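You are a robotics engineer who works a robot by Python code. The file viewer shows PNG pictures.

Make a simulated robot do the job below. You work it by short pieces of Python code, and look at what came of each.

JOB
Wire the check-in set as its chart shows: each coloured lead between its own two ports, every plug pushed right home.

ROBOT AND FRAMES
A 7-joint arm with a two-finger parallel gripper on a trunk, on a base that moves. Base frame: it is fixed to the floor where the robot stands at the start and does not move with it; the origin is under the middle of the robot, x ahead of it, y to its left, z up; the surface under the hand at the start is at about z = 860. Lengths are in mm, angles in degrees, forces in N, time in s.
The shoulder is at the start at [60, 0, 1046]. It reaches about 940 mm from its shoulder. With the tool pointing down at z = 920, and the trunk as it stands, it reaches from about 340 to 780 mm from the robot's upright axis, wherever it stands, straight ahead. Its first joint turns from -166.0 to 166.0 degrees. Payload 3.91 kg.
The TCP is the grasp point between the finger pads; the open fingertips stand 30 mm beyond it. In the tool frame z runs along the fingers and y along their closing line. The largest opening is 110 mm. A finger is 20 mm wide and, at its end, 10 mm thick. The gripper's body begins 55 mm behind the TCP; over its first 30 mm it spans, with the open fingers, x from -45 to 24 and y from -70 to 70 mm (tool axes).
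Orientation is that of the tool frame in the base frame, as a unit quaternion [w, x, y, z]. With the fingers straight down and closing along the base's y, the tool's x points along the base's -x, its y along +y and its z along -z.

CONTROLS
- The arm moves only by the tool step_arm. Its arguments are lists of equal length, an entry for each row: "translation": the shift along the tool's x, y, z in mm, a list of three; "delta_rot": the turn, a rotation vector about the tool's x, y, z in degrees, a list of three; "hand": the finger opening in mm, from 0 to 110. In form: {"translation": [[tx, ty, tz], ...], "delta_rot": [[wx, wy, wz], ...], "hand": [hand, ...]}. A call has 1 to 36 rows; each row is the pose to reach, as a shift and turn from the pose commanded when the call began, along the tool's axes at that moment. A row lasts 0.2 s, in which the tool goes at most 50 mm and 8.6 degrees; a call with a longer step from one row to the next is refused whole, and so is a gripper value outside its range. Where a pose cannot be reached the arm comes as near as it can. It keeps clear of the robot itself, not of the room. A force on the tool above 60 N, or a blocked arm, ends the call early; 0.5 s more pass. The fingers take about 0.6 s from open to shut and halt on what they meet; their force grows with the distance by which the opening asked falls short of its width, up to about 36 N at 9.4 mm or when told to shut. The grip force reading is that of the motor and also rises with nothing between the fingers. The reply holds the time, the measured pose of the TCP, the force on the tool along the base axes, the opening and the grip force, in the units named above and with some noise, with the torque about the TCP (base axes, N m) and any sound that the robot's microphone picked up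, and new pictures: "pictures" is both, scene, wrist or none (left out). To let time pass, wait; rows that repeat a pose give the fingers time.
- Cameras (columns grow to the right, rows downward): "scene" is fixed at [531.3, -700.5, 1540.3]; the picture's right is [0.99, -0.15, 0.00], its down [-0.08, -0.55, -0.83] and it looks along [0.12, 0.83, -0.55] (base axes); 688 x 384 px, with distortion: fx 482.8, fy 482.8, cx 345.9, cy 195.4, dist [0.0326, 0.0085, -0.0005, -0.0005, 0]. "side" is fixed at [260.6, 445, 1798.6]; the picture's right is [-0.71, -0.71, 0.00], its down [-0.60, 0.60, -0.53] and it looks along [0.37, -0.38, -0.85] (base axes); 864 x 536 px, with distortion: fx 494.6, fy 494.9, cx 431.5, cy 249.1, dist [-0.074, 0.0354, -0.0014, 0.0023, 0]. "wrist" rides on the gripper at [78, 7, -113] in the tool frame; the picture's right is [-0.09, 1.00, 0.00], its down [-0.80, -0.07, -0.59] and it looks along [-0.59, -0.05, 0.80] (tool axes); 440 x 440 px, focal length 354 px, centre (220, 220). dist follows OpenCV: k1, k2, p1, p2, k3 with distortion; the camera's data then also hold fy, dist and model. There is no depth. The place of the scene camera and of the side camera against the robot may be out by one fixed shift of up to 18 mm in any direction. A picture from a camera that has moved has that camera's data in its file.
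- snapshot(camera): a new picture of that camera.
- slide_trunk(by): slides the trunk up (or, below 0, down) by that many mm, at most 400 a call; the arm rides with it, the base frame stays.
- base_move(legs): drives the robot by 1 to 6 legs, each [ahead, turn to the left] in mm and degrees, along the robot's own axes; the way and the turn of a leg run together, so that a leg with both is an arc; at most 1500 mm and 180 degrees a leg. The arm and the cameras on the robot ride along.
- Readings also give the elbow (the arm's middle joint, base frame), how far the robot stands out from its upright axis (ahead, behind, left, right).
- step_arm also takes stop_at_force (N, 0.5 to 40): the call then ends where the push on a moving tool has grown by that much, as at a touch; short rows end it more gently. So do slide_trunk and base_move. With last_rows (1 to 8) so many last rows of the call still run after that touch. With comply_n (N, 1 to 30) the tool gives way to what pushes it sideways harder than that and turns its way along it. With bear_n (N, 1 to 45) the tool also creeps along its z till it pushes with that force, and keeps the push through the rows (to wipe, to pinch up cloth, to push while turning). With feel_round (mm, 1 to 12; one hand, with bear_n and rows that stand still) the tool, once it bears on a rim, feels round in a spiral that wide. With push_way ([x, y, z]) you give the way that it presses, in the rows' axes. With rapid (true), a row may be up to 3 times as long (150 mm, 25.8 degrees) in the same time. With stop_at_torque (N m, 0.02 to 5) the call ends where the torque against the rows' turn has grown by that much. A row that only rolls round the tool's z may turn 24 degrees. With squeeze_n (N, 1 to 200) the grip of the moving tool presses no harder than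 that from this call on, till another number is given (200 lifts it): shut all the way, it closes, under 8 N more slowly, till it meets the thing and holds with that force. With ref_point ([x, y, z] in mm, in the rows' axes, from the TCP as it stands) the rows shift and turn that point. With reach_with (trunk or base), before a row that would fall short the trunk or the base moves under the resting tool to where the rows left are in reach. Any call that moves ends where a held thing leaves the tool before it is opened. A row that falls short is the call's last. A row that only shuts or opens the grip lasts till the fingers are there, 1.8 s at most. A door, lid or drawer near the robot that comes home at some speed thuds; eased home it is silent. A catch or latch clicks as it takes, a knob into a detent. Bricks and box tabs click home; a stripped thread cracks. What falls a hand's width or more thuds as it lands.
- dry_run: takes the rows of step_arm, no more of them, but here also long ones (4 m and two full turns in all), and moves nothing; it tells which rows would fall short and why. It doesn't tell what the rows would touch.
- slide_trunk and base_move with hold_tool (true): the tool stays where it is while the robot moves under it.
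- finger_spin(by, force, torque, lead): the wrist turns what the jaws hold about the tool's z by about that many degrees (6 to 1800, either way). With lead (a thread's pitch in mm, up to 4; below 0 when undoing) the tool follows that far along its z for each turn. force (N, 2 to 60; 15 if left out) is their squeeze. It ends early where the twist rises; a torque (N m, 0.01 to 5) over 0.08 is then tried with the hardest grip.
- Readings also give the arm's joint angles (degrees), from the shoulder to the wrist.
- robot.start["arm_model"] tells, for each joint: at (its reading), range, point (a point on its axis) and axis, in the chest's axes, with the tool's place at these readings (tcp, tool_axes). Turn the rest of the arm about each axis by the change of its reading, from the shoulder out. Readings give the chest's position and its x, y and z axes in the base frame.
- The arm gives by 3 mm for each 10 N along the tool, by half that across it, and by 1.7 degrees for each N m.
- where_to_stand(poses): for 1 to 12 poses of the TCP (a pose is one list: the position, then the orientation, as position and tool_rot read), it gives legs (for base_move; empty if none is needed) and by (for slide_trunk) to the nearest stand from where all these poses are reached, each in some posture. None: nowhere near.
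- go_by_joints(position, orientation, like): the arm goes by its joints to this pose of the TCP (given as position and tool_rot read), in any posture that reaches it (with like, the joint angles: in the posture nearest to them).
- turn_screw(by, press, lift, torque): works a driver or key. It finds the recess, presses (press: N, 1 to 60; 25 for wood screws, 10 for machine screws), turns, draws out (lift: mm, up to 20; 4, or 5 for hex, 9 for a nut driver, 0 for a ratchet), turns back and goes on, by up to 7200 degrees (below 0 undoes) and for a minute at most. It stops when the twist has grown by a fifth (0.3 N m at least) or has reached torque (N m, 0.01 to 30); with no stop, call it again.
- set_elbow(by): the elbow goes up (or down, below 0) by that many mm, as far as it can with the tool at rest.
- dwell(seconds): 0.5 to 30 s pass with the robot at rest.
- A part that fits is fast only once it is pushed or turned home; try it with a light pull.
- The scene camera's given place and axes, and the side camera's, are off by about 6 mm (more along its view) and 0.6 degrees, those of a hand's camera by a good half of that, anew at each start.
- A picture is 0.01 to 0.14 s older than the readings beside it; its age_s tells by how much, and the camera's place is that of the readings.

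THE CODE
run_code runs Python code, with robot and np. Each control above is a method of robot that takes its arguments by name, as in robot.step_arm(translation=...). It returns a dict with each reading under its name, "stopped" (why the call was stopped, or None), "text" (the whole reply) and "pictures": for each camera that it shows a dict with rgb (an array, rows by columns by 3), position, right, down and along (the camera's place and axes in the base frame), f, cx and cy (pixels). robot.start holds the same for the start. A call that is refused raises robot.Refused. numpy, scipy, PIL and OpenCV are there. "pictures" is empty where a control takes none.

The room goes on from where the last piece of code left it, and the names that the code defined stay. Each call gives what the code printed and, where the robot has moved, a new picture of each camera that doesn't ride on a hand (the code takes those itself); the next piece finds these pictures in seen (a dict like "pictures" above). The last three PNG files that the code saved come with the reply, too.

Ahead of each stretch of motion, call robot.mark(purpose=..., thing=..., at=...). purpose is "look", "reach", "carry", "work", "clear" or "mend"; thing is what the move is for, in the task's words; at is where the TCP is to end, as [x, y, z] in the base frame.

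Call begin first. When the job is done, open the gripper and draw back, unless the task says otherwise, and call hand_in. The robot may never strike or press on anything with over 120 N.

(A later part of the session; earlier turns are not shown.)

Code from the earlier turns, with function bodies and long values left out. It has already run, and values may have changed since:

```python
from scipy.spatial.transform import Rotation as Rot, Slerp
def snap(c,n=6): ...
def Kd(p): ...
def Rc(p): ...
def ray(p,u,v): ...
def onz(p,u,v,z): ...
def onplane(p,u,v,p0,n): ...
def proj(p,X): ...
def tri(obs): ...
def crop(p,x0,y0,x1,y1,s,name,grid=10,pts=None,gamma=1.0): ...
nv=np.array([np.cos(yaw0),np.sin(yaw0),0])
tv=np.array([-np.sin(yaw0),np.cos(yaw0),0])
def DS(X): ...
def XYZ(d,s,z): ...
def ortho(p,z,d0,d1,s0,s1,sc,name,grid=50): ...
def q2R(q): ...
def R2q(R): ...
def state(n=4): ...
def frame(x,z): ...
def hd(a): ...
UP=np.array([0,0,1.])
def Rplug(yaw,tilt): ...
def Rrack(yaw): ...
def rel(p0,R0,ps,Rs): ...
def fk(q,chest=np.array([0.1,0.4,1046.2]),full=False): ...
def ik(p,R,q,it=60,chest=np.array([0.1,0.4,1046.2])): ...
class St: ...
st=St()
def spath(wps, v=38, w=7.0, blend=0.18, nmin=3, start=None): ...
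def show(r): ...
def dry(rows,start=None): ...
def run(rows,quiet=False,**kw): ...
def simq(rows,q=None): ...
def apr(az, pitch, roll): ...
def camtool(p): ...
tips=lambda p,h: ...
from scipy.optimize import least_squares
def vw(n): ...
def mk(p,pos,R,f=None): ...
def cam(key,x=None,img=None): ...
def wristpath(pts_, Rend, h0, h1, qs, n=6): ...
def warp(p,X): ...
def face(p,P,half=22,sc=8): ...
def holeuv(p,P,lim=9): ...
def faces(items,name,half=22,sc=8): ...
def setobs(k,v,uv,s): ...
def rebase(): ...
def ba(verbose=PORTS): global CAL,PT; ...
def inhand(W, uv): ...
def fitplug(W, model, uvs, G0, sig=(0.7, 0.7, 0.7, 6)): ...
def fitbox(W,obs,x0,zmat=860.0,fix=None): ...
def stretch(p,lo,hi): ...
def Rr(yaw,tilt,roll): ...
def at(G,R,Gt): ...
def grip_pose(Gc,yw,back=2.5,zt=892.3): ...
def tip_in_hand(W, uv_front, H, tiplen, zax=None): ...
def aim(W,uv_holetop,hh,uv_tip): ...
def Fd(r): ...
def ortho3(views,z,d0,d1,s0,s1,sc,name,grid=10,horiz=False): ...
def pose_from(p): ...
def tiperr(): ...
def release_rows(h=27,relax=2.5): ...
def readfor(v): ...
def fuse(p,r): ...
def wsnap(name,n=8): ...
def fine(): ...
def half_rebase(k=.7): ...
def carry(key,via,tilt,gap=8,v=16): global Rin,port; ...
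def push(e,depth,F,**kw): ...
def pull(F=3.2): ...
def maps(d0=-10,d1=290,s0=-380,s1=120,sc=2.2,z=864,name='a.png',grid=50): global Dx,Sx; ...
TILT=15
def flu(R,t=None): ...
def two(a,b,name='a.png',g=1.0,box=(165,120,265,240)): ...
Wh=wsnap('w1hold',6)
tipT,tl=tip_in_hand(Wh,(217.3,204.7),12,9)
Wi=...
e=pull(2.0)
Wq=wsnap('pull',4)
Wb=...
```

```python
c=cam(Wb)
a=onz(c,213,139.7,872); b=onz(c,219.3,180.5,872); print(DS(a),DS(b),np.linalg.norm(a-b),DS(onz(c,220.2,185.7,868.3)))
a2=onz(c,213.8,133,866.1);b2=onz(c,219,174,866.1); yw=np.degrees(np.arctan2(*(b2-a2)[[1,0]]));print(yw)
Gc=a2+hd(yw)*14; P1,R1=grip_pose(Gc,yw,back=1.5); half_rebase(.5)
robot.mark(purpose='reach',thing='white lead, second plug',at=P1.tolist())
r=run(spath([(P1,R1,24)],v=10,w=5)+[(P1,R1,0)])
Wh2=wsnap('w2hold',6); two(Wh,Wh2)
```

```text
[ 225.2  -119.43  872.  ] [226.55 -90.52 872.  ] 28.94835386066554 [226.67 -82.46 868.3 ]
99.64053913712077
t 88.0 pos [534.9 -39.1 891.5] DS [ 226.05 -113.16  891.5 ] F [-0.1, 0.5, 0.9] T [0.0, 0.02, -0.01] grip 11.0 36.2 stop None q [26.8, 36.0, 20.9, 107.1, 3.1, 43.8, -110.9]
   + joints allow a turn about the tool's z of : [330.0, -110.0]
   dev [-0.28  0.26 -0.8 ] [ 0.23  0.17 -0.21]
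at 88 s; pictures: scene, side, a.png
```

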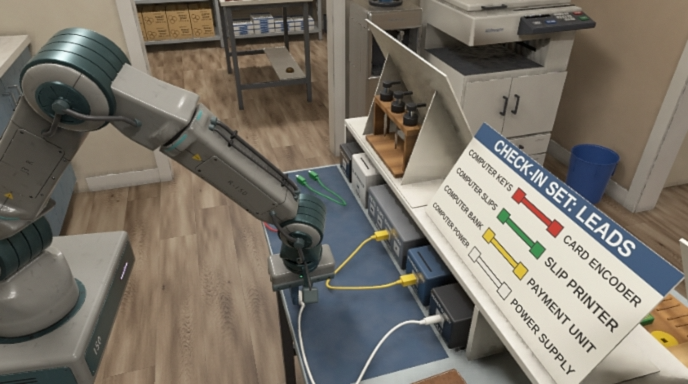

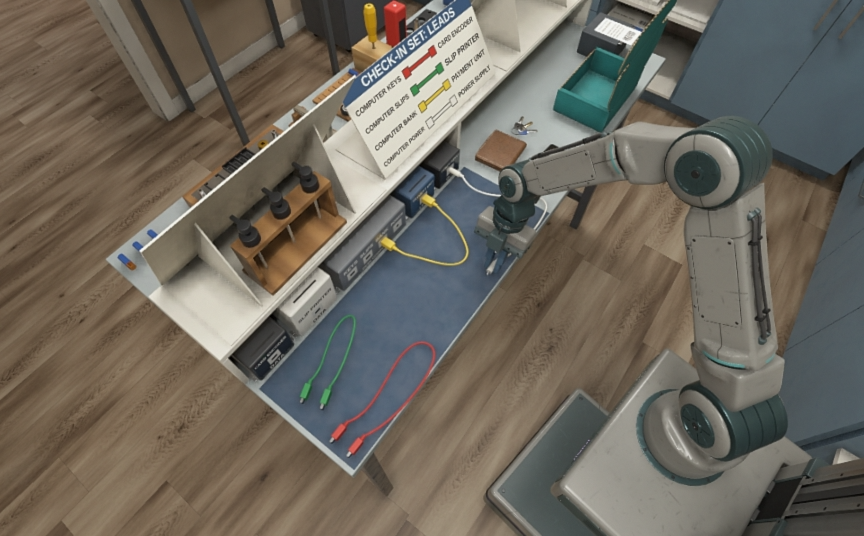

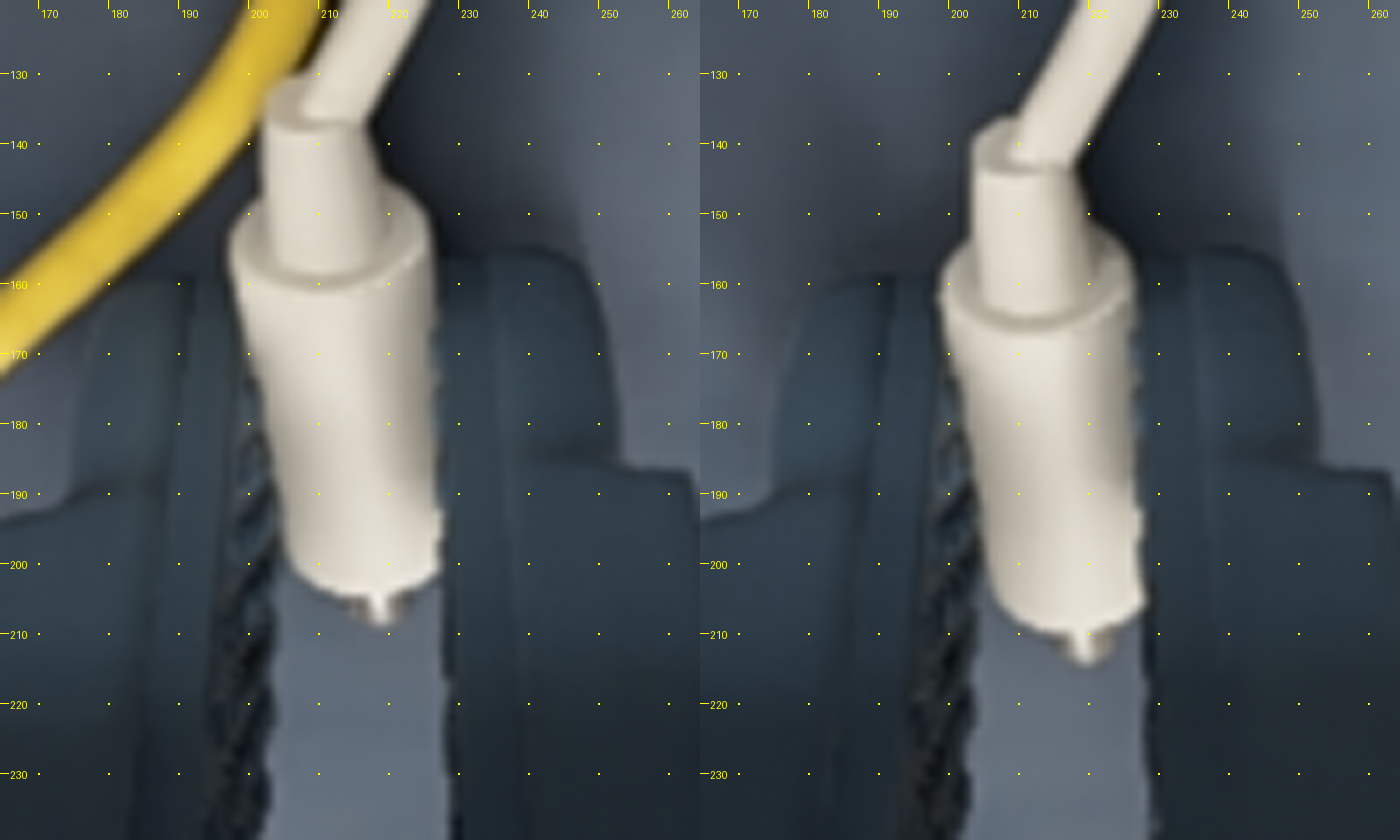

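```python
tipT,tl=tip_in_hand(Wh2,(217.6,210),12,9)
THING='white lead at COMPUTER POWER'
Wi=carry('power',lambda P:[(XYZ(212,-110,915),Rplug(94,TILT)),(XYZ(145,-100,935),Rplug(66,TILT)),(XYZ(88,-72,930),Rplug(32,TILT)),(P-nv*9-tv*3+UP*2,Rplug(12,TILT))],tl,v=18)
```

```text
tip in tool [-25.04  -0.53  33.27] fwd 32.859577985921106
tilt at grip 15.140366030139136
t 91.9 pos [702.6  46.8 920.3] DS [ 48.02 -51.44 920.3 ] F [-0.2, 0.3, -0.1] T [0.02, 0.01, -0.01] grip 11.0 36.4 stop None q [-11.2, 43.8, -11.7, 83.4, 14.6, 39.3, -14.7]
   + joints allow a turn about the tool's z of : [220.0, -200.0]
   dev [ 1.28  0.85 -0.93] [-0.07  0.27  0.11]
tip: gap, left, up [ 6.35  0.6  -0.65] rot err [-0.1   0.25  0.17]
at 92 s; pictures: scene, side, a.png, b.png
```

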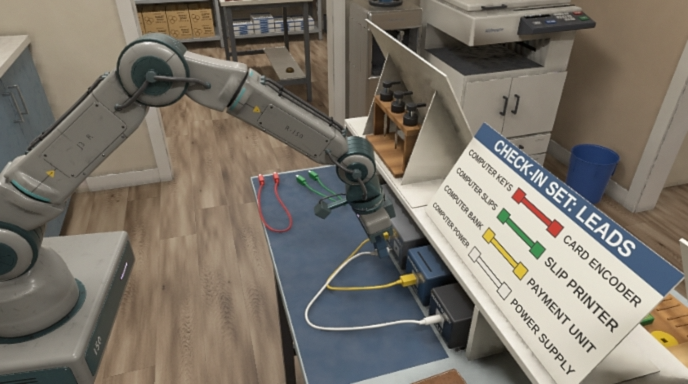

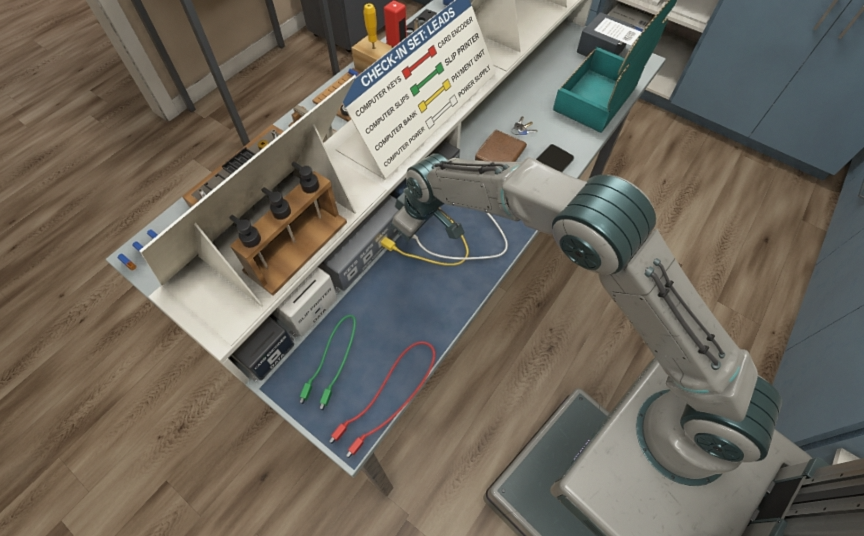

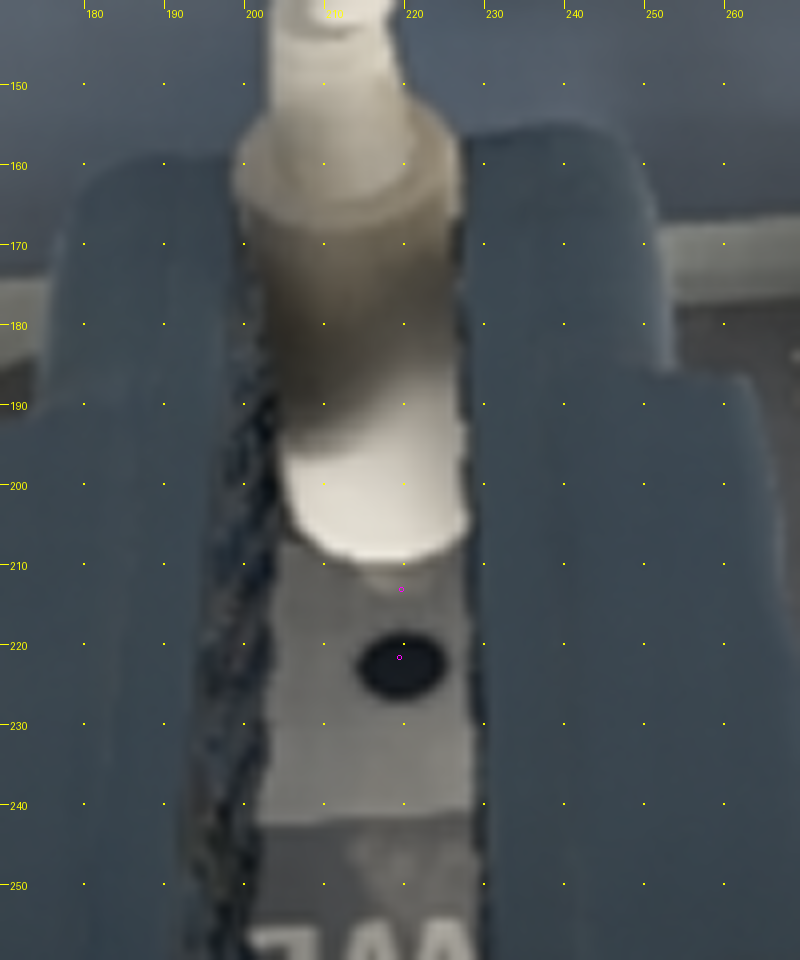

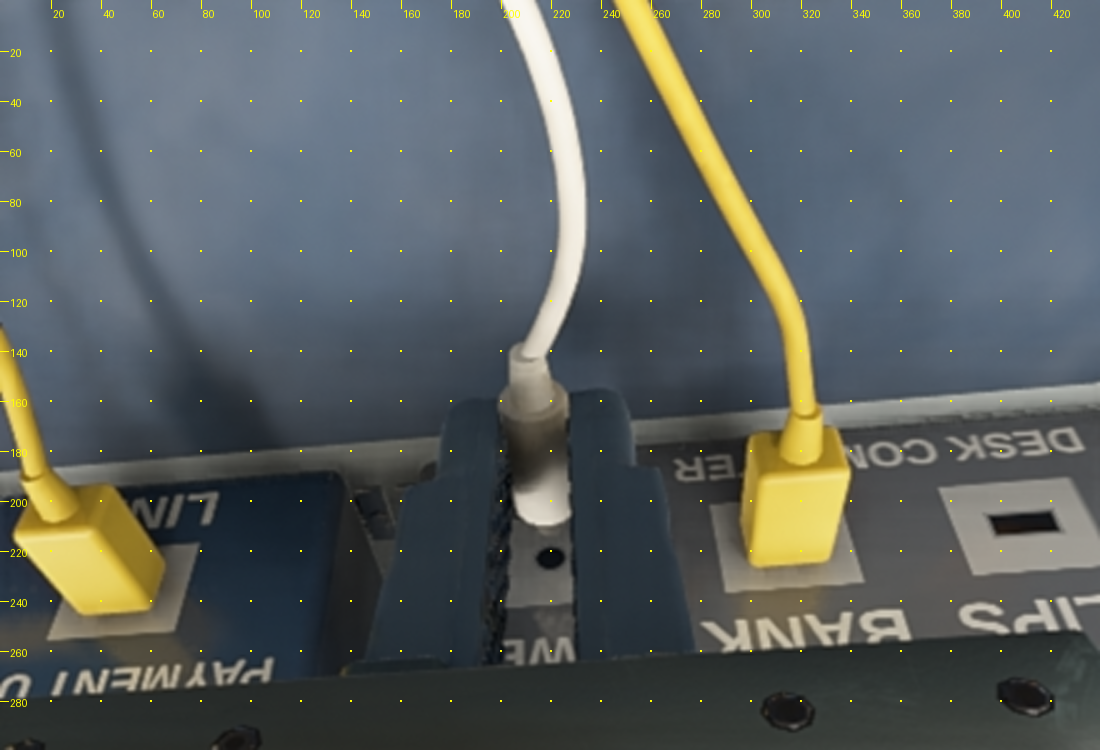

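```python
uv,o,sz=holeuv(cam(Wi),PT['slips']);print(uv,o,sz);setobs('slips',Wi['name'],uv,.4)
e=aim(Wi,(219.8,222.7),0,(219,214)); e[2]-=0.2
r=push(e,16,16)
if r.get('heard')=='snap' and not r['stopped']:
    pull(2.8); Wq=wsnap('pull',4); two(vw('push'),Wq,g=.8)
maps(40,260,280,400,5,868,'b.png',grid=10)
```

```text
[409.06 208.82] [-0.3  -0.61] [13.25  5.75]
gap, go left, go up [ 6.35 -0.2   1.4 ] tip top over axis 1.7653758279139993
F [-11.16   0.14   0.97] T [-0.02, 0.24, 0.02] heard snap None
tip: gap, left, up [-10.17  -0.31  -0.15] rot err [-0.06  0.86 -0.15]
pull F [ 4.65 -0.23 -0.57] None None
tip: gap, left, up [-10.63  -0.38  -0.15] rot err [-0.03 -0.1  -0.23]
at 96 s; pictures: scene, side, a.png, b.png
```

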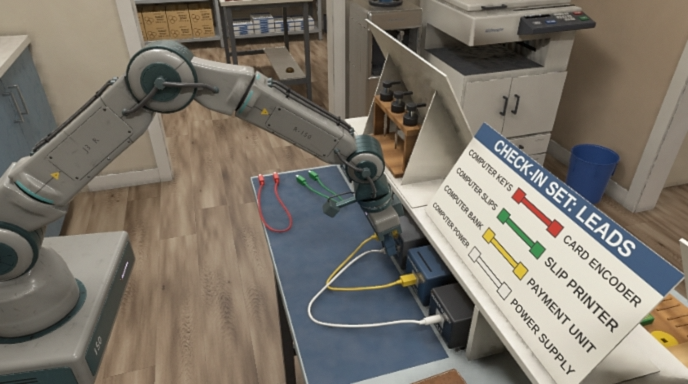

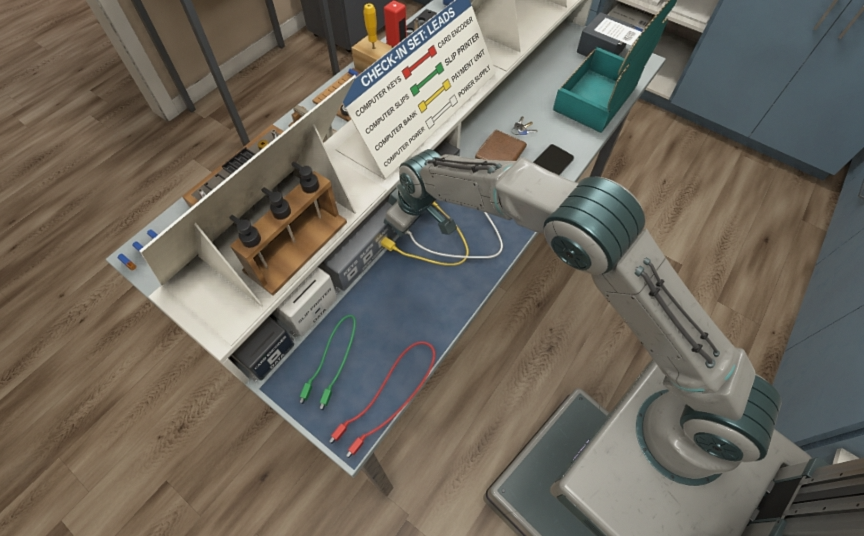

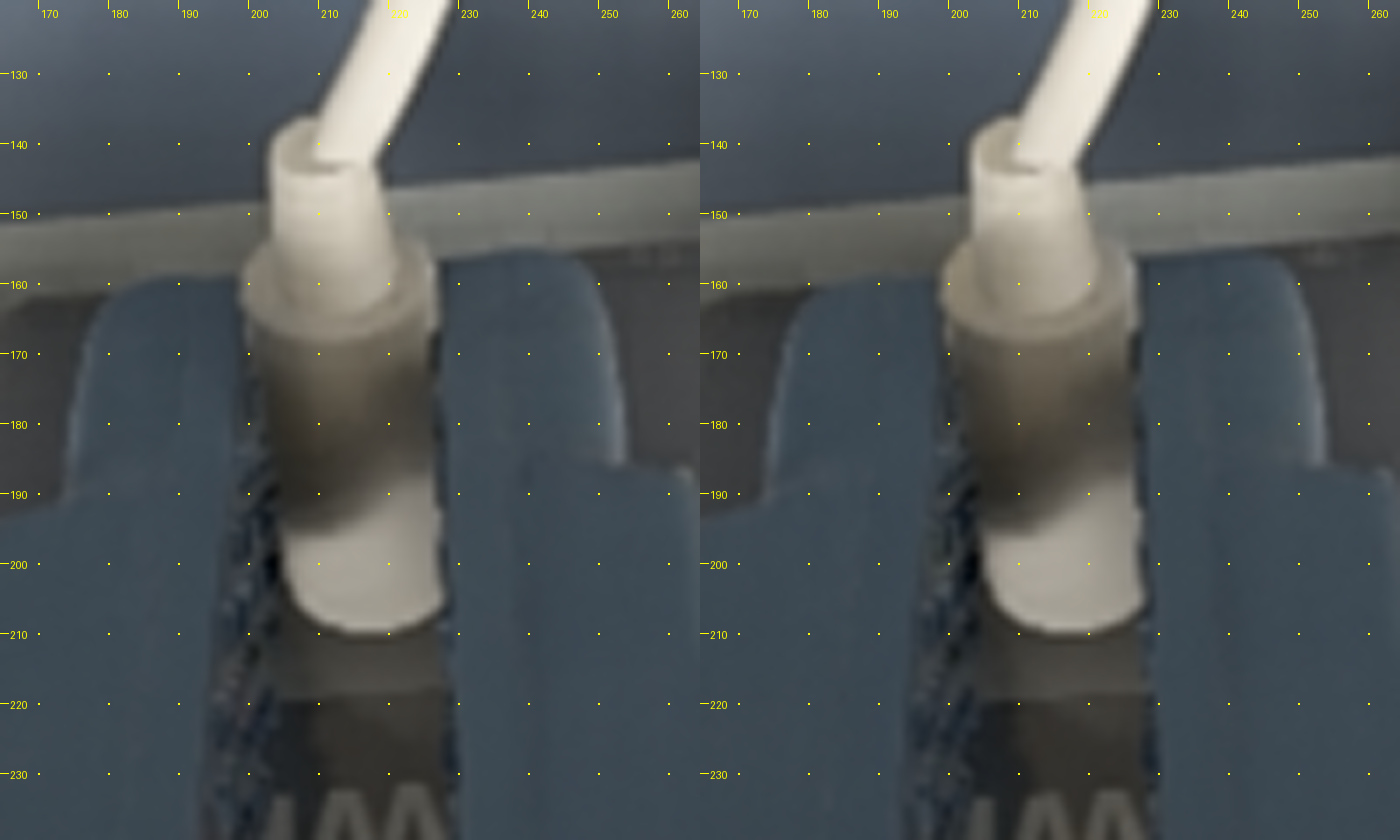

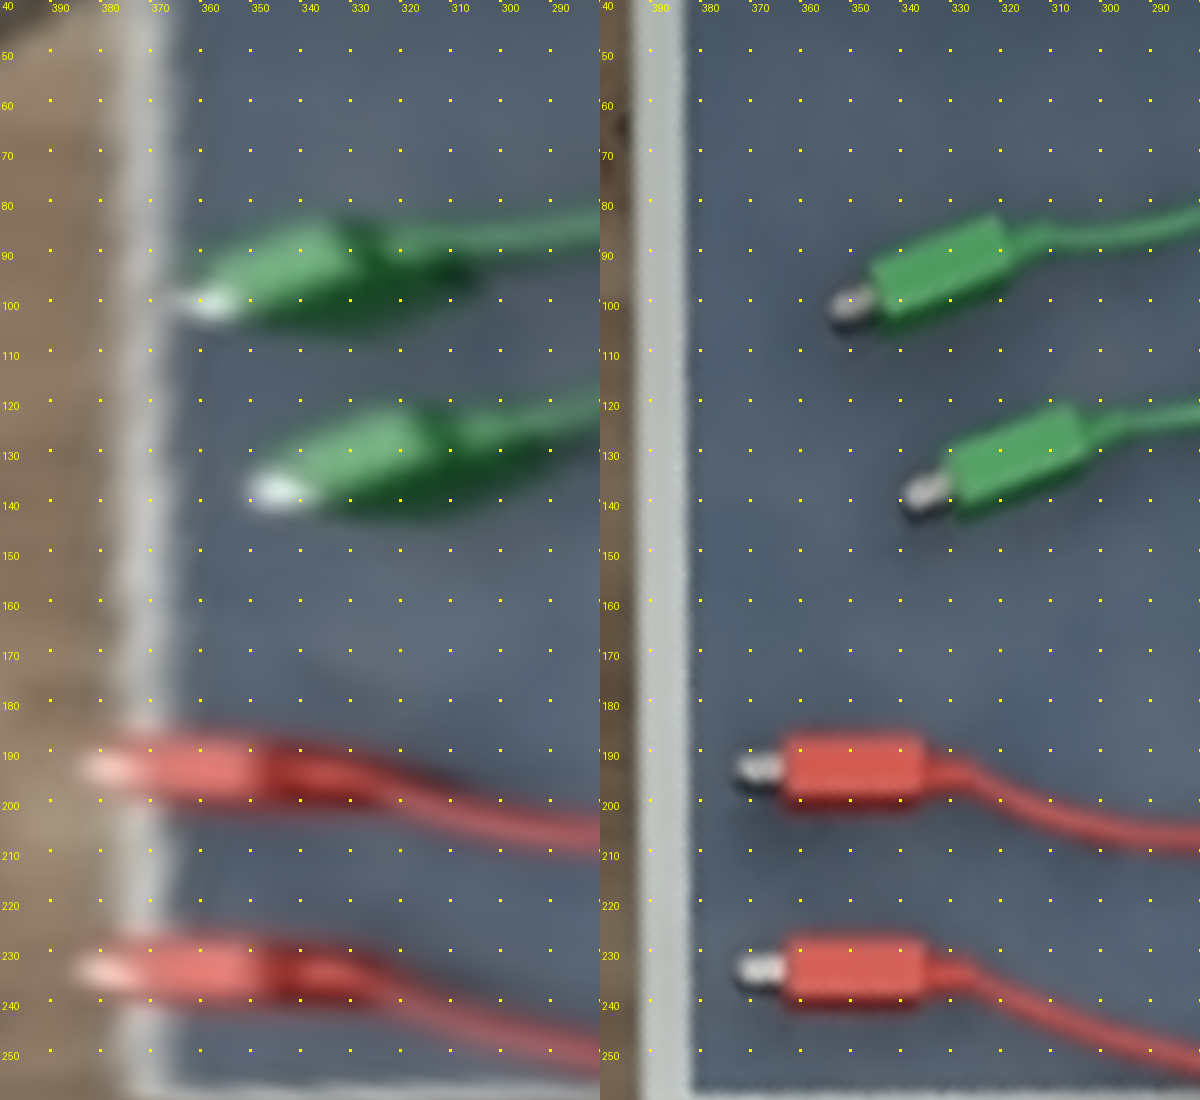

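```python
rows,w0=release_rows(24,2.0)
Gc=XYZ(95.3,331,868.1); Gt=np.array([0,0,33.]); R1=Rr(120,8,0); P1=at(Gc-hd(120)*2,R1,Gt); Pp=P1-R1.apply([0,0,24])
rows+=spath([(w0[0]+UP*6,w0[1],24),(XYZ(100,120,965),Rplug(62,12),25),(XYZ(98,290,950),Rplug(108,9),25),(Pp,R1,25)],v=36,w=7,start=rows[-1])
print(len(rows),dry(rows))
robot.mark(purpose='reach',thing='green lead, first plug',at=Pp.tolist())
r=run(rows)
Wb=wsnap('g1pre',8); crop(Wb,0,0,440,300,2.5,'b.png',grid=20);crop(Wb,170,80,320,200,7,'a.png',gamma=.8)
```

```text
22 every row is in reach
t 100.9 pos [608.6 410.6 923.2] DS [ 90.48 321.9  923.2 ] F [0.2, 0.3, 0.0] T [-0.01, 0.0, 0.01] grip 24.1 0.0 stop None q [-27.2, 58.6, 16.7, 53.4, -6.6, 68.3, -81.6]
   + joints allow a turn about the tool's z of : [280.0, -100.0]
   dev [ 1.07  0.27 -1.35] [ 0.3   0.04 -0.03]
at 101 s; pictures: scene, side, b.png, a.png
```

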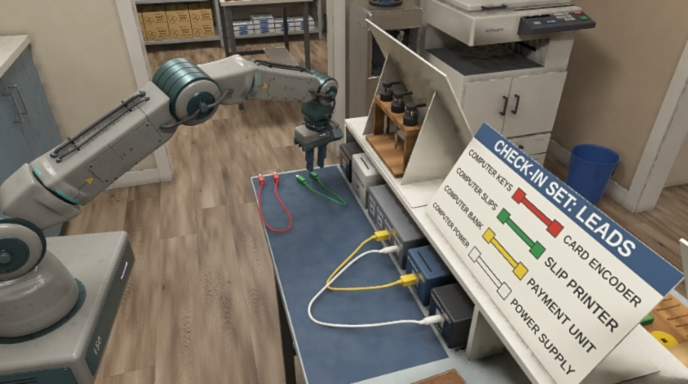

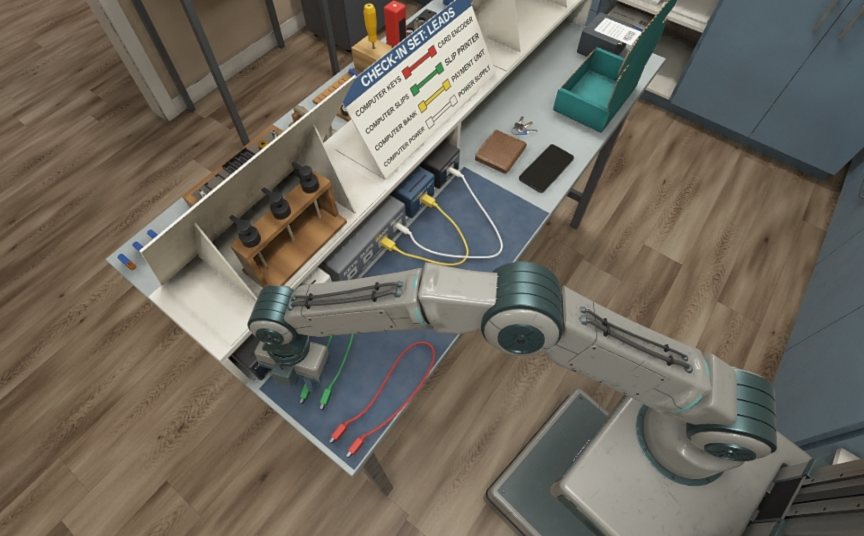

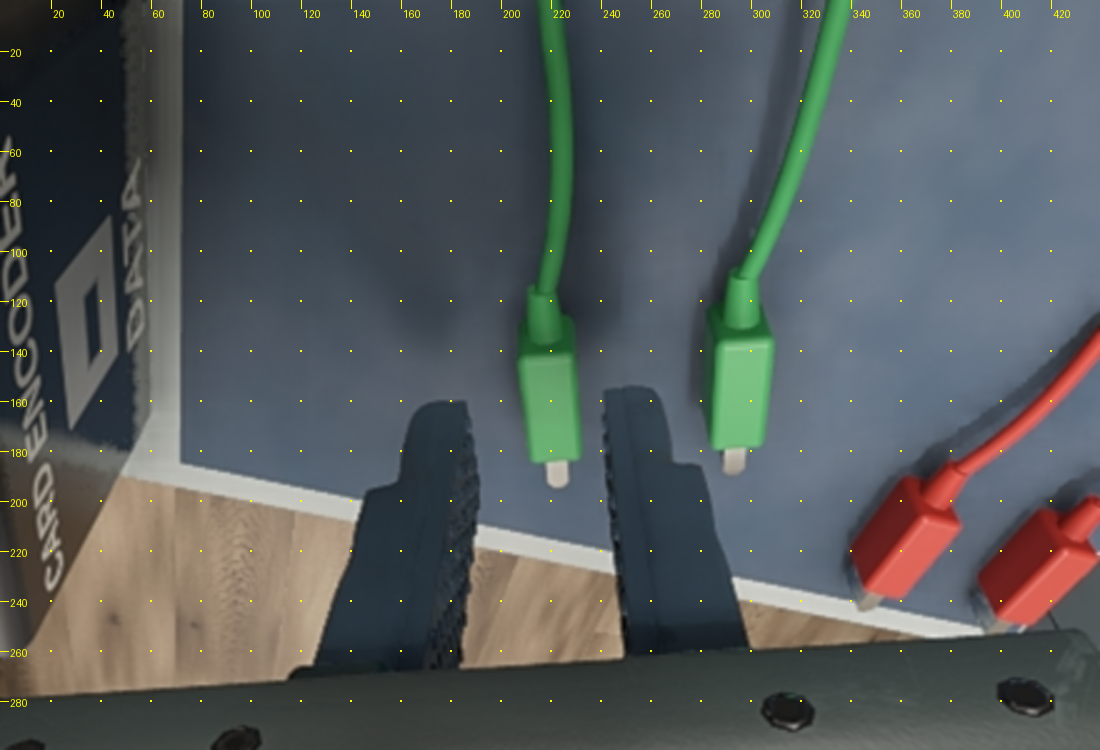

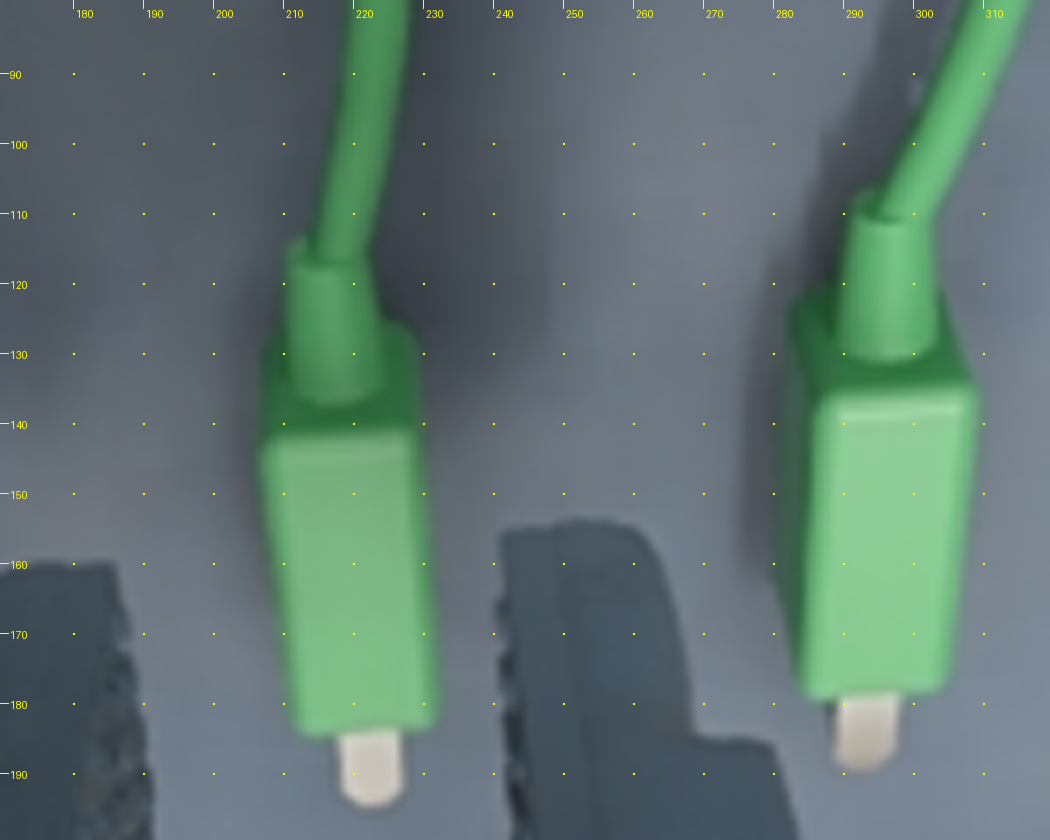

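```python
uv,o,sz=holeuv(cam(Wb),PT['enc']);print(uv,o,sz)
if 11<sz[0]<15 and sz[1]<8: setobs('enc','g1pre',uv,.5)
ba()
x1=fitbox(Wb,[((-1,1,1),(229.6,141)),((-1,-1,1),(206.6,142.8)),((1,-1,1),(211.8,185)),((1,1,1),(232.2,183.4)),((-1,1,-1),(228.6,125.5)),((-1,-1,-1),(207,127.3))],[600,420,120,28,11,16,0,0])
x2=fitbox(Wb,[((-1,1,1),(309.4,134.5)),((-1,-1,1),(286,136.3)),((1,-1,1),(284,179.7)),((1,1,1),(304.8,178.2)),((-1,-1,-1),(282.2,121.7))],[565,400,120,28,11,16,0,0])
Gc=np.array([x1[0],x1[1],868.1]); print('tip',(onz(cam(Wb),222.7,194.7,874)-Gc)@hd(x1[2]))
def rollpath(keys,Gt):
    return [(at(XYZ(d,s,z),Rr(y,8,ro),Gt),Rr(y,8,ro),0) for d,s,z,y,ro in keys]
R1=Rr(x1[2],8,0); P1=at(Gc-hd(x1[2])*2,R1,Gt)
keysG=[(90,325,878,108,0),(80,295,886,80,3),(74,230,890,52,14),(72,160,890,36,34),(70,100,886,26,54)]
rows=spath(rollpath(keysG,Gt),v=20,w=6.5,start=(P1,R1,0)); print(len(rows),dry([(P1,R1,0)]+rows)); print(simq(rows)[::3])
```

```text
[ 36.7  128.56] [0.26 1.8 ] [14.12  6.38]
rms 0.5546196895837391 max 2.624091584443491
CAL [ 5.21  2.2  -7.22 -0.01  0.04 -0.08  0.34  0.14 -0.39  0.9 ] sd [0.31 0.23 0.4  0.06 0.04 0.06 0.64 0.42 0.75 0.21]
ft [-0.24 -2.46 -0.23  0.72  0.49 -0.2   0.67  0.55  0.24 -0.06  0.08  0.44]
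psu [ 771.15 -146.5   896.23] [   7.04 -252.4   896.23] [0.26 0.21 0.29]
pay [755.8  -42.67 895.88] [   7.8  -147.44  895.88] [0.18 0.29 0.31]
power [741.7   51.48 896.02] [  8.65 -52.24 896.02] [0.2  0.16 0.23]
bank [734.28 100.91 895.77] [  9.12  -2.26 895.77] [0.25 0.32 0.23]
slips [726.86 150.44 896.1 ] [  9.57  47.82 896.1 ] [0.25 0.25 0.33]
keys [719.53 199.69 895.76] [  9.98  97.61 895.76] [0.27 0.31 0.35]
printer [704.1  303.14 895.63] [ 10.87 202.2  895.63] [0.34 0.89 0.63]
enc [686.36 421.95 895.7 ] [ 11.89 322.32 895.7 ] [0.28 0.55 0.64]
DS [ 96.11 331.71] yaw 119.47486073201046 LWH [27.45 11.58 15.16] pitch,roll [ 0.04 -0.15] res [-0.08  0.04  0.07 -0.05 -0.08 -0.08  0.16  0.08 -0.05  0.07 -0.   -0.07  0.01 -0.05]
DS [133.61 317.12] yaw 120.07317596519964 LWH [27.69 11.57 14.52] pitch,roll [0.   0.15] res [-0.06 -0.04  0.09  0.04 -0.09  0.03  0.06 -0.03 -0.    0.    0.    0.05]
tip 22.45244692331151
21 every row is in reach
[[-31.    58.81   8.23  55.51   0.97  64.86 -82.59   0.  ]
 [-34.    55.8   -0.17  59.37   8.07  61.3  -70.75   0.  ]
 [-34.1   52.25  -1.88  65.65   6.86  55.01 -53.26   0.  ]
 [-35.    47.99  -3.74  74.07  -1.    47.07 -32.32   0.  ]
 [-36.85  45.58  -5.79  80.19 -15.46  43.03  -6.96   0.  ]
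 [-39.04  46.13  -6.57  83.99 -38.22  46.47  20.9    0.  ]
 [-38.42  50.74  -4.22  83.43 -56.54  58.81  39.91   0.  ]]
at 101 s; pictures: scene, side
```

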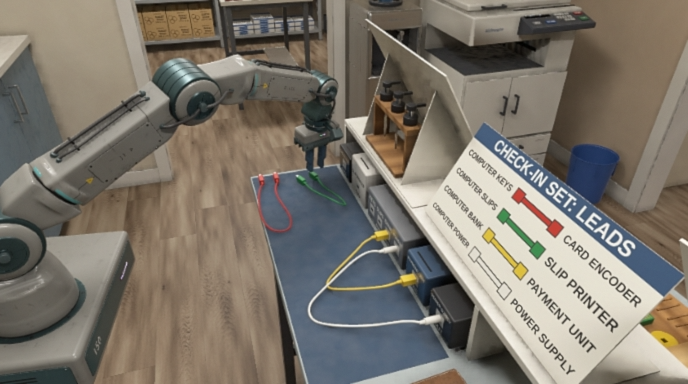

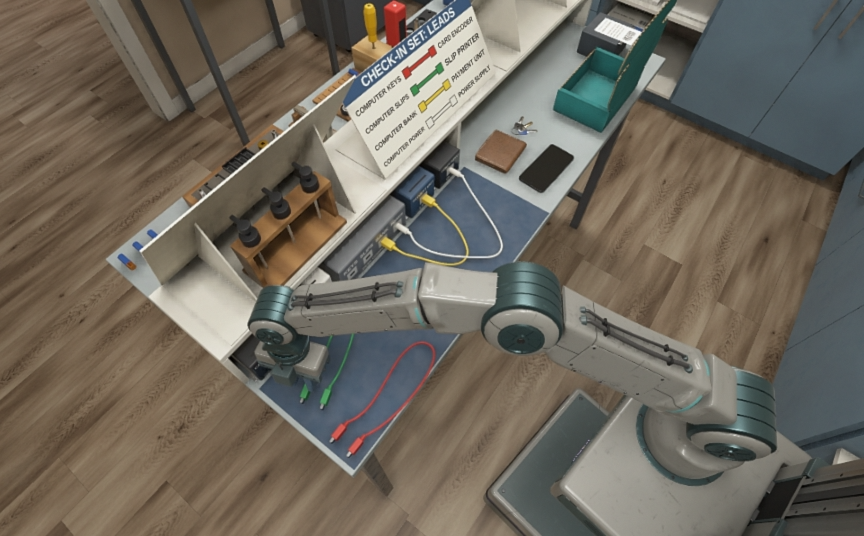

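```python
YAWP=8.35; half_rebase(.5)
robot.mark(purpose='reach',thing='green lead, first plug',at=P1.tolist())
r=run(spath([(P1,R1,24)],v=10,w=5)+[(P1,R1,0)])
Wc=wsnap('g1pinch',4)
if 9.5<r['grip_width']<12.5:
    wps=rollpath(keysG,Gt)
    robot.mark(purpose='carry',thing='green lead, first plug: roll it flat before COMPUTER SLIPS',at=wps[-1][0].tolist())
    r=run(spath(wps,v=20,w=6.5))
    Wb=wsnap('g1rolled',6); crop(Wb,0,0,440,300,2.5,'b.png',grid=20)
```

```text
t 102.7 pos [605.6 413.3 901.2] DS [ 93.07 324.99 901.2 ] F [0.0, -0.6, 0.0] T [-0.03, 0.01, 0.0] grip 11.0 36.6 stop None q [-27.5, 59.8, 16.5, 54.8, -6.7, 65.6, -80.8]
   + joints allow a turn about the tool's z of : [280.0, -100.0]
   dev [ 0.7  -0.48  0.42] [ 0.18  0.13 -0.06]
t 107.4 pos [643.2 217.3 905.3] DS [ 83.12 125.67 905.3 ] F [0.4, -0.8, 0.8] T [-0.01, -0.01, 0.03] grip 11.0 36.4 stop None q [-62.0, 61.7, -44.0, 82.2, -22.9, 48.2, 22.6]
   + joints allow a turn about the tool's z of : [200.0, -220.0]
   dev [-0.84  1.84  0.09] [-0.12 -0.03  0.16]
at 108 s; pictures: scene, side, b.png
```

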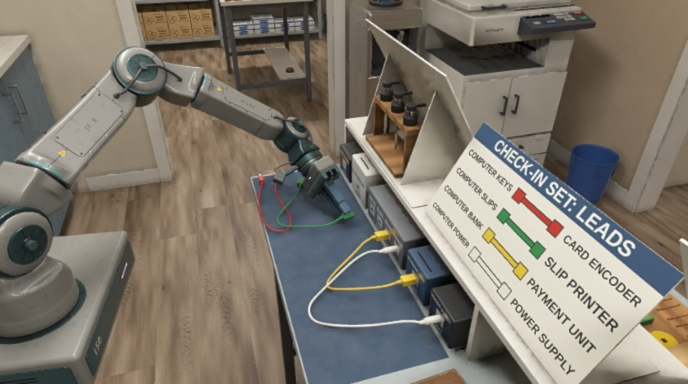

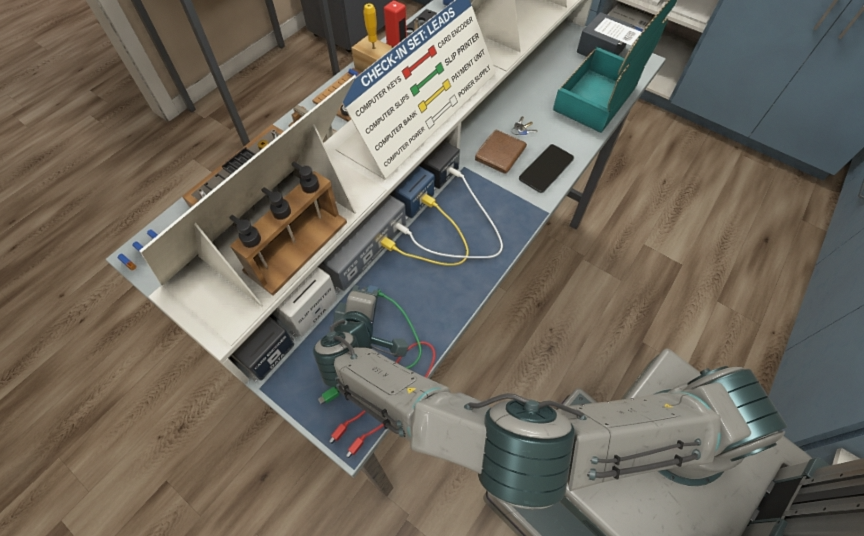

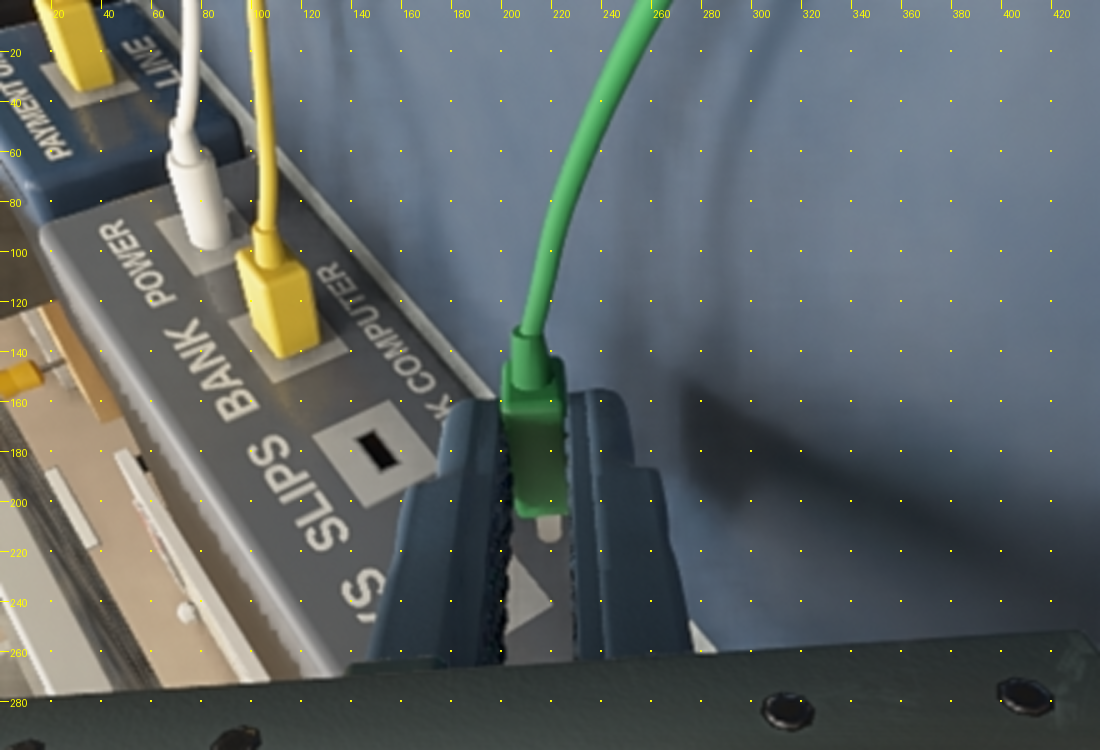

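```python
uv,o,sz=holeuv(cam(Wb),PT['slips']);print(uv,o,sz);setobs('slips','g1rolled',uv,.4)
def laydown(yaw,name):
    fine(); zc=(st.mp+st.mR.apply(Gt))[2]; dz=zc-872.0; P=st.p.copy()
    robot.mark(purpose='carry',thing=name+': lay it flat',at=(P-UP*dz).tolist())
    r=run([(P-UP*z,st.R,0) for z in list(np.linspace(0,dz-2,5)[1:])+[dz-.7,dz+.5,dz+1.5,dz+2.5,dz+3.5]],stop_at_force=2.5)
    fine(); Gc=st.mp+st.mR.apply(Gt); print('centre',DS(Gc))
    if Gc[2]>874.5: return None
    ez=st.R.apply([0,0,1]); P0_=st.p.copy(); R0_=st.R
    rows=[(P0_-ez*x,R0_,h) for x,h in [(3,15),(6,18.5),(10,22),(15,26)]]
    Gc[2]=866; Gc=Gc+hd(yaw+90)*5; P1,R1=grip_pose(Gc,yaw); Pu=P1-R1.apply([0,0,27])
    rows+=spath([(at(Gc+UP*24+hd(yaw+90)*3,Rr(yaw,12,28),[0,0,30]),Rr(yaw,12,28),30),(Pu,R1,30)],v=12,w=7,start=rows[-1])
    robot.mark(purpose='reach',thing=name+', by its narrow sides',at=Pu.tolist())
    r=run(rows)
    Wb=wsnap('laid_'+name,8); crop(Wb,0,0,440,300,2.5,'b.png',grid=20); crop(Wb,165,90,275,205,8,'a.png',gamma=.8); return Wb
Wb=laydown(26,'green lead, first plug')
```

```text
[150.45 179.87] [-0.15  0.75] [13.25  5.62]
t 109.7 pos [642.9 217.  891.6] DS [ 83.46 125.41 891.6 ] F [0.4, -1.5, 0.6] T [-0.01, 0.02, 0.03] grip 11.0 36.1 stop stopped in row 8: the force on the tool changed by as much as was asked; the commanded pose now lies on the row's line, as far along as the tool got q [-61.8, 63.3, -43.6, 82.1, -22.7, 47.3, 23.7]
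   + joints allow a turn about the tool's z of : [200.0, -220.0]
   + stopped in row 8 : the force on the tool changed by as much as was asked; the commanded pose now lies on the row's line, as far along as the tool got
   dev [-1.14  1.54  4.56] [-0.2  -0.11  0.04]
centre [ 70.65 101.15 872.11]
t 113.0 pos [642.  190.5 919. ] DS [ 88.04  99.3  919.  ] F [-0.4, -0.1, -0.1] T [-0.03, -0.03, -0.01] grip 28.9 0.0 stop None q [-19.6, 39.4, -3.4, 91.3, 8.2, 34.7, -14.5]
   + joints allow a turn about the tool's z of : [220.0, -200.0]
   dev [ 0.09 -1.5   0.62] [ 0.34 -0.02 -0.19]
at 113 s; pictures: scene, side, b.png, a.png
```

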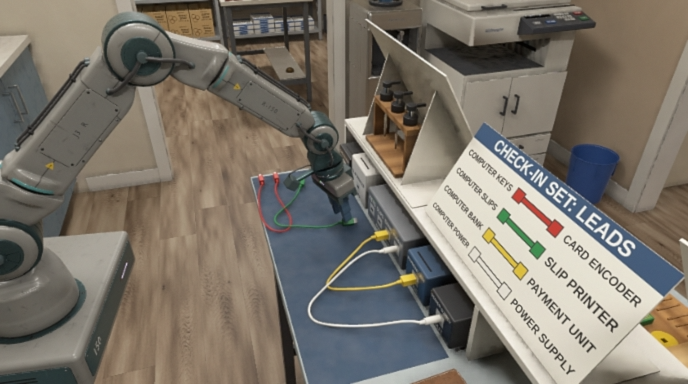

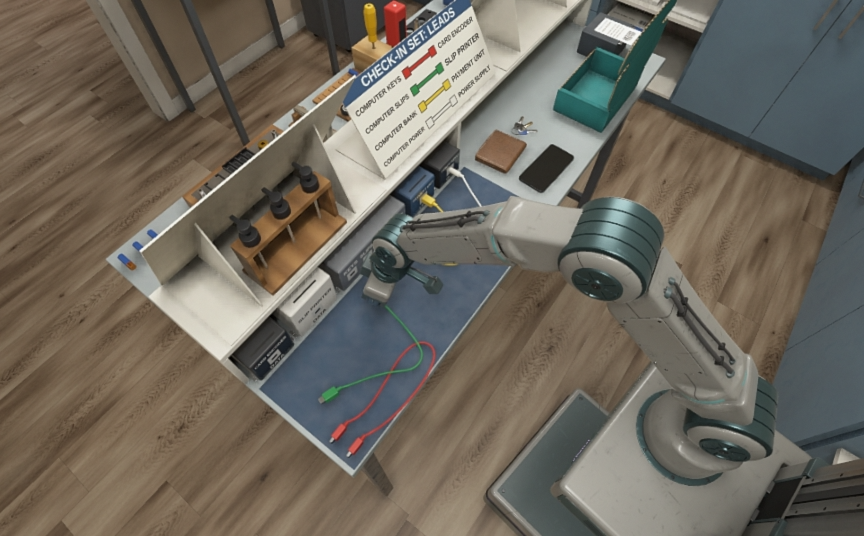

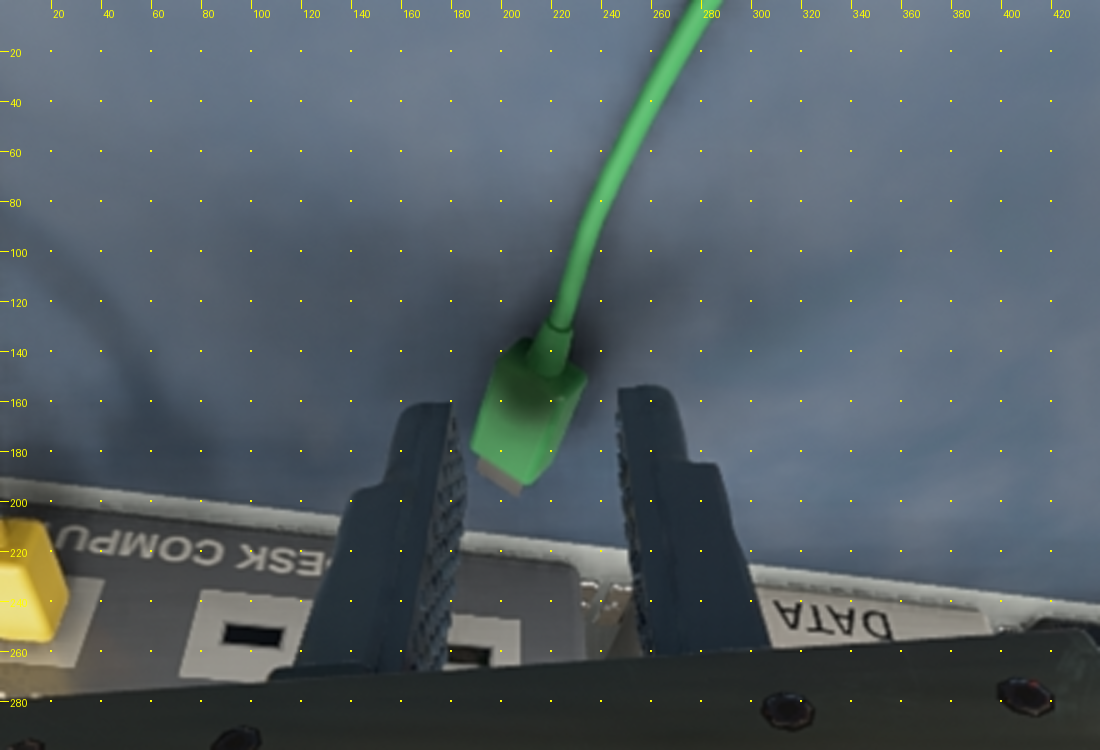

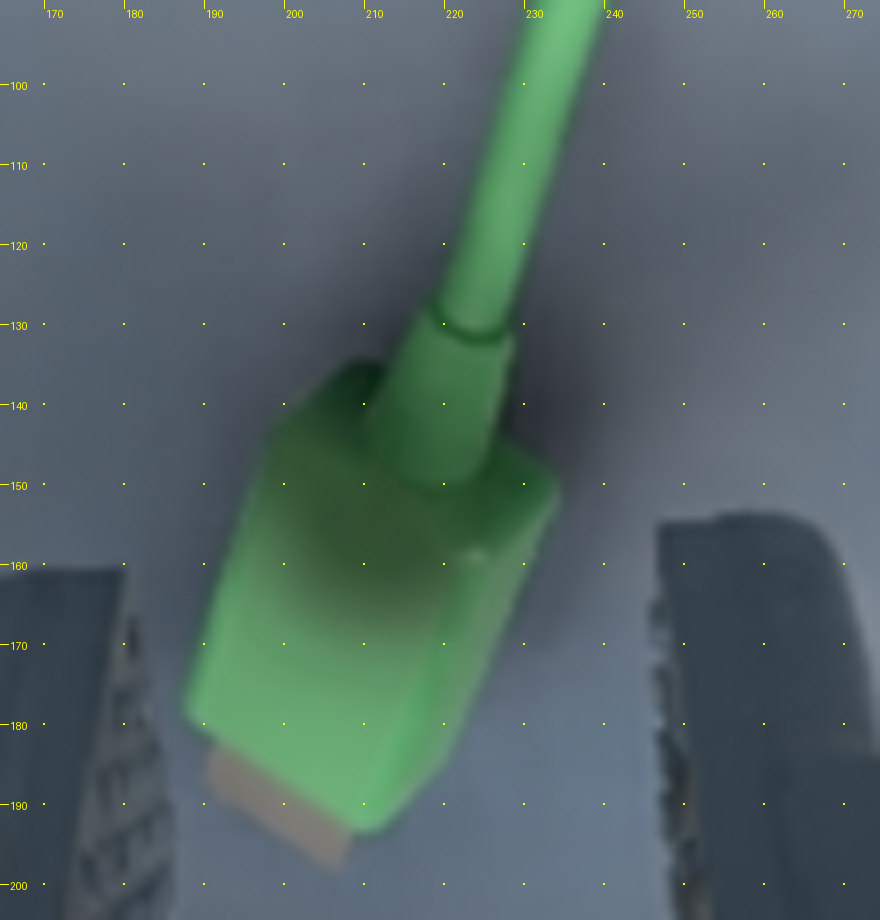

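```python
GD=np.array([27.6,16.3,11.4])
def fitfree(W,obs,x0,D,onmat=True,prior=None):
    c=cam(W)
    def RR(x): return Rot.from_euler('ZYX',x[3:6],degrees=True)
    cs=np.array([[a,b,e] for a in(-1,1) for b in(-1,1) for e in(-1,1)])*D/2
    def res(x):
        o=[(proj(c,[x[:3]+RR(x).apply(np.array(m)*D/2) for m,uv in obs])-[uv for m,uv in obs]).ravel()]
        if onmat: o.append([(x[2]+RR(x).apply(cs)[:,2].min()-859.7)*3])
        return np.concatenate(o)
    s=least_squares(res,x0); print('DS',DS(s.x[:3]),'yaw,pitch(down),roll',s.x[3:6],'res',s.fun); return s.x[:3],RR(s.x),s.x
Gp,Rp,xx=fitfree(Wb,[((-1,1,1),(224,158.7)),((-1,-1,1),(198.3,143)),((1,-1,1),(187,178.7)),((1,1,1),(210.5,194.5)),((-1,1,-1),(235,150)),((-1,-1,-1),(209.5,133.3)),((1,1,-1),(220.5,185))],[655,195,869,10,0,30],GD)
for uv in [(189.5,187.5),(207,198.7)]:
    print(Rp.inv().apply(onplane(cam(Wb),*uv,Gp+Rp.apply([0,0,2]),Rp.apply([0,0,1]))-Gp))
```

```text
DS [ 67.23 102.31 869.09] yaw,pitch(down),roll [ 5.16  0.79 33.56] res [ 0.17  0.87 -0.37 -0.65 -0.11  0.66 -0.27  0.71  0.17 -0.68  0.31 -0.39  0.1  -0.25 -0.17]
[22.42 -6.67  2.  ]
[21.89  5.93  2.  ]
at 113 s; pictures: none, as the robot has not moved
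```

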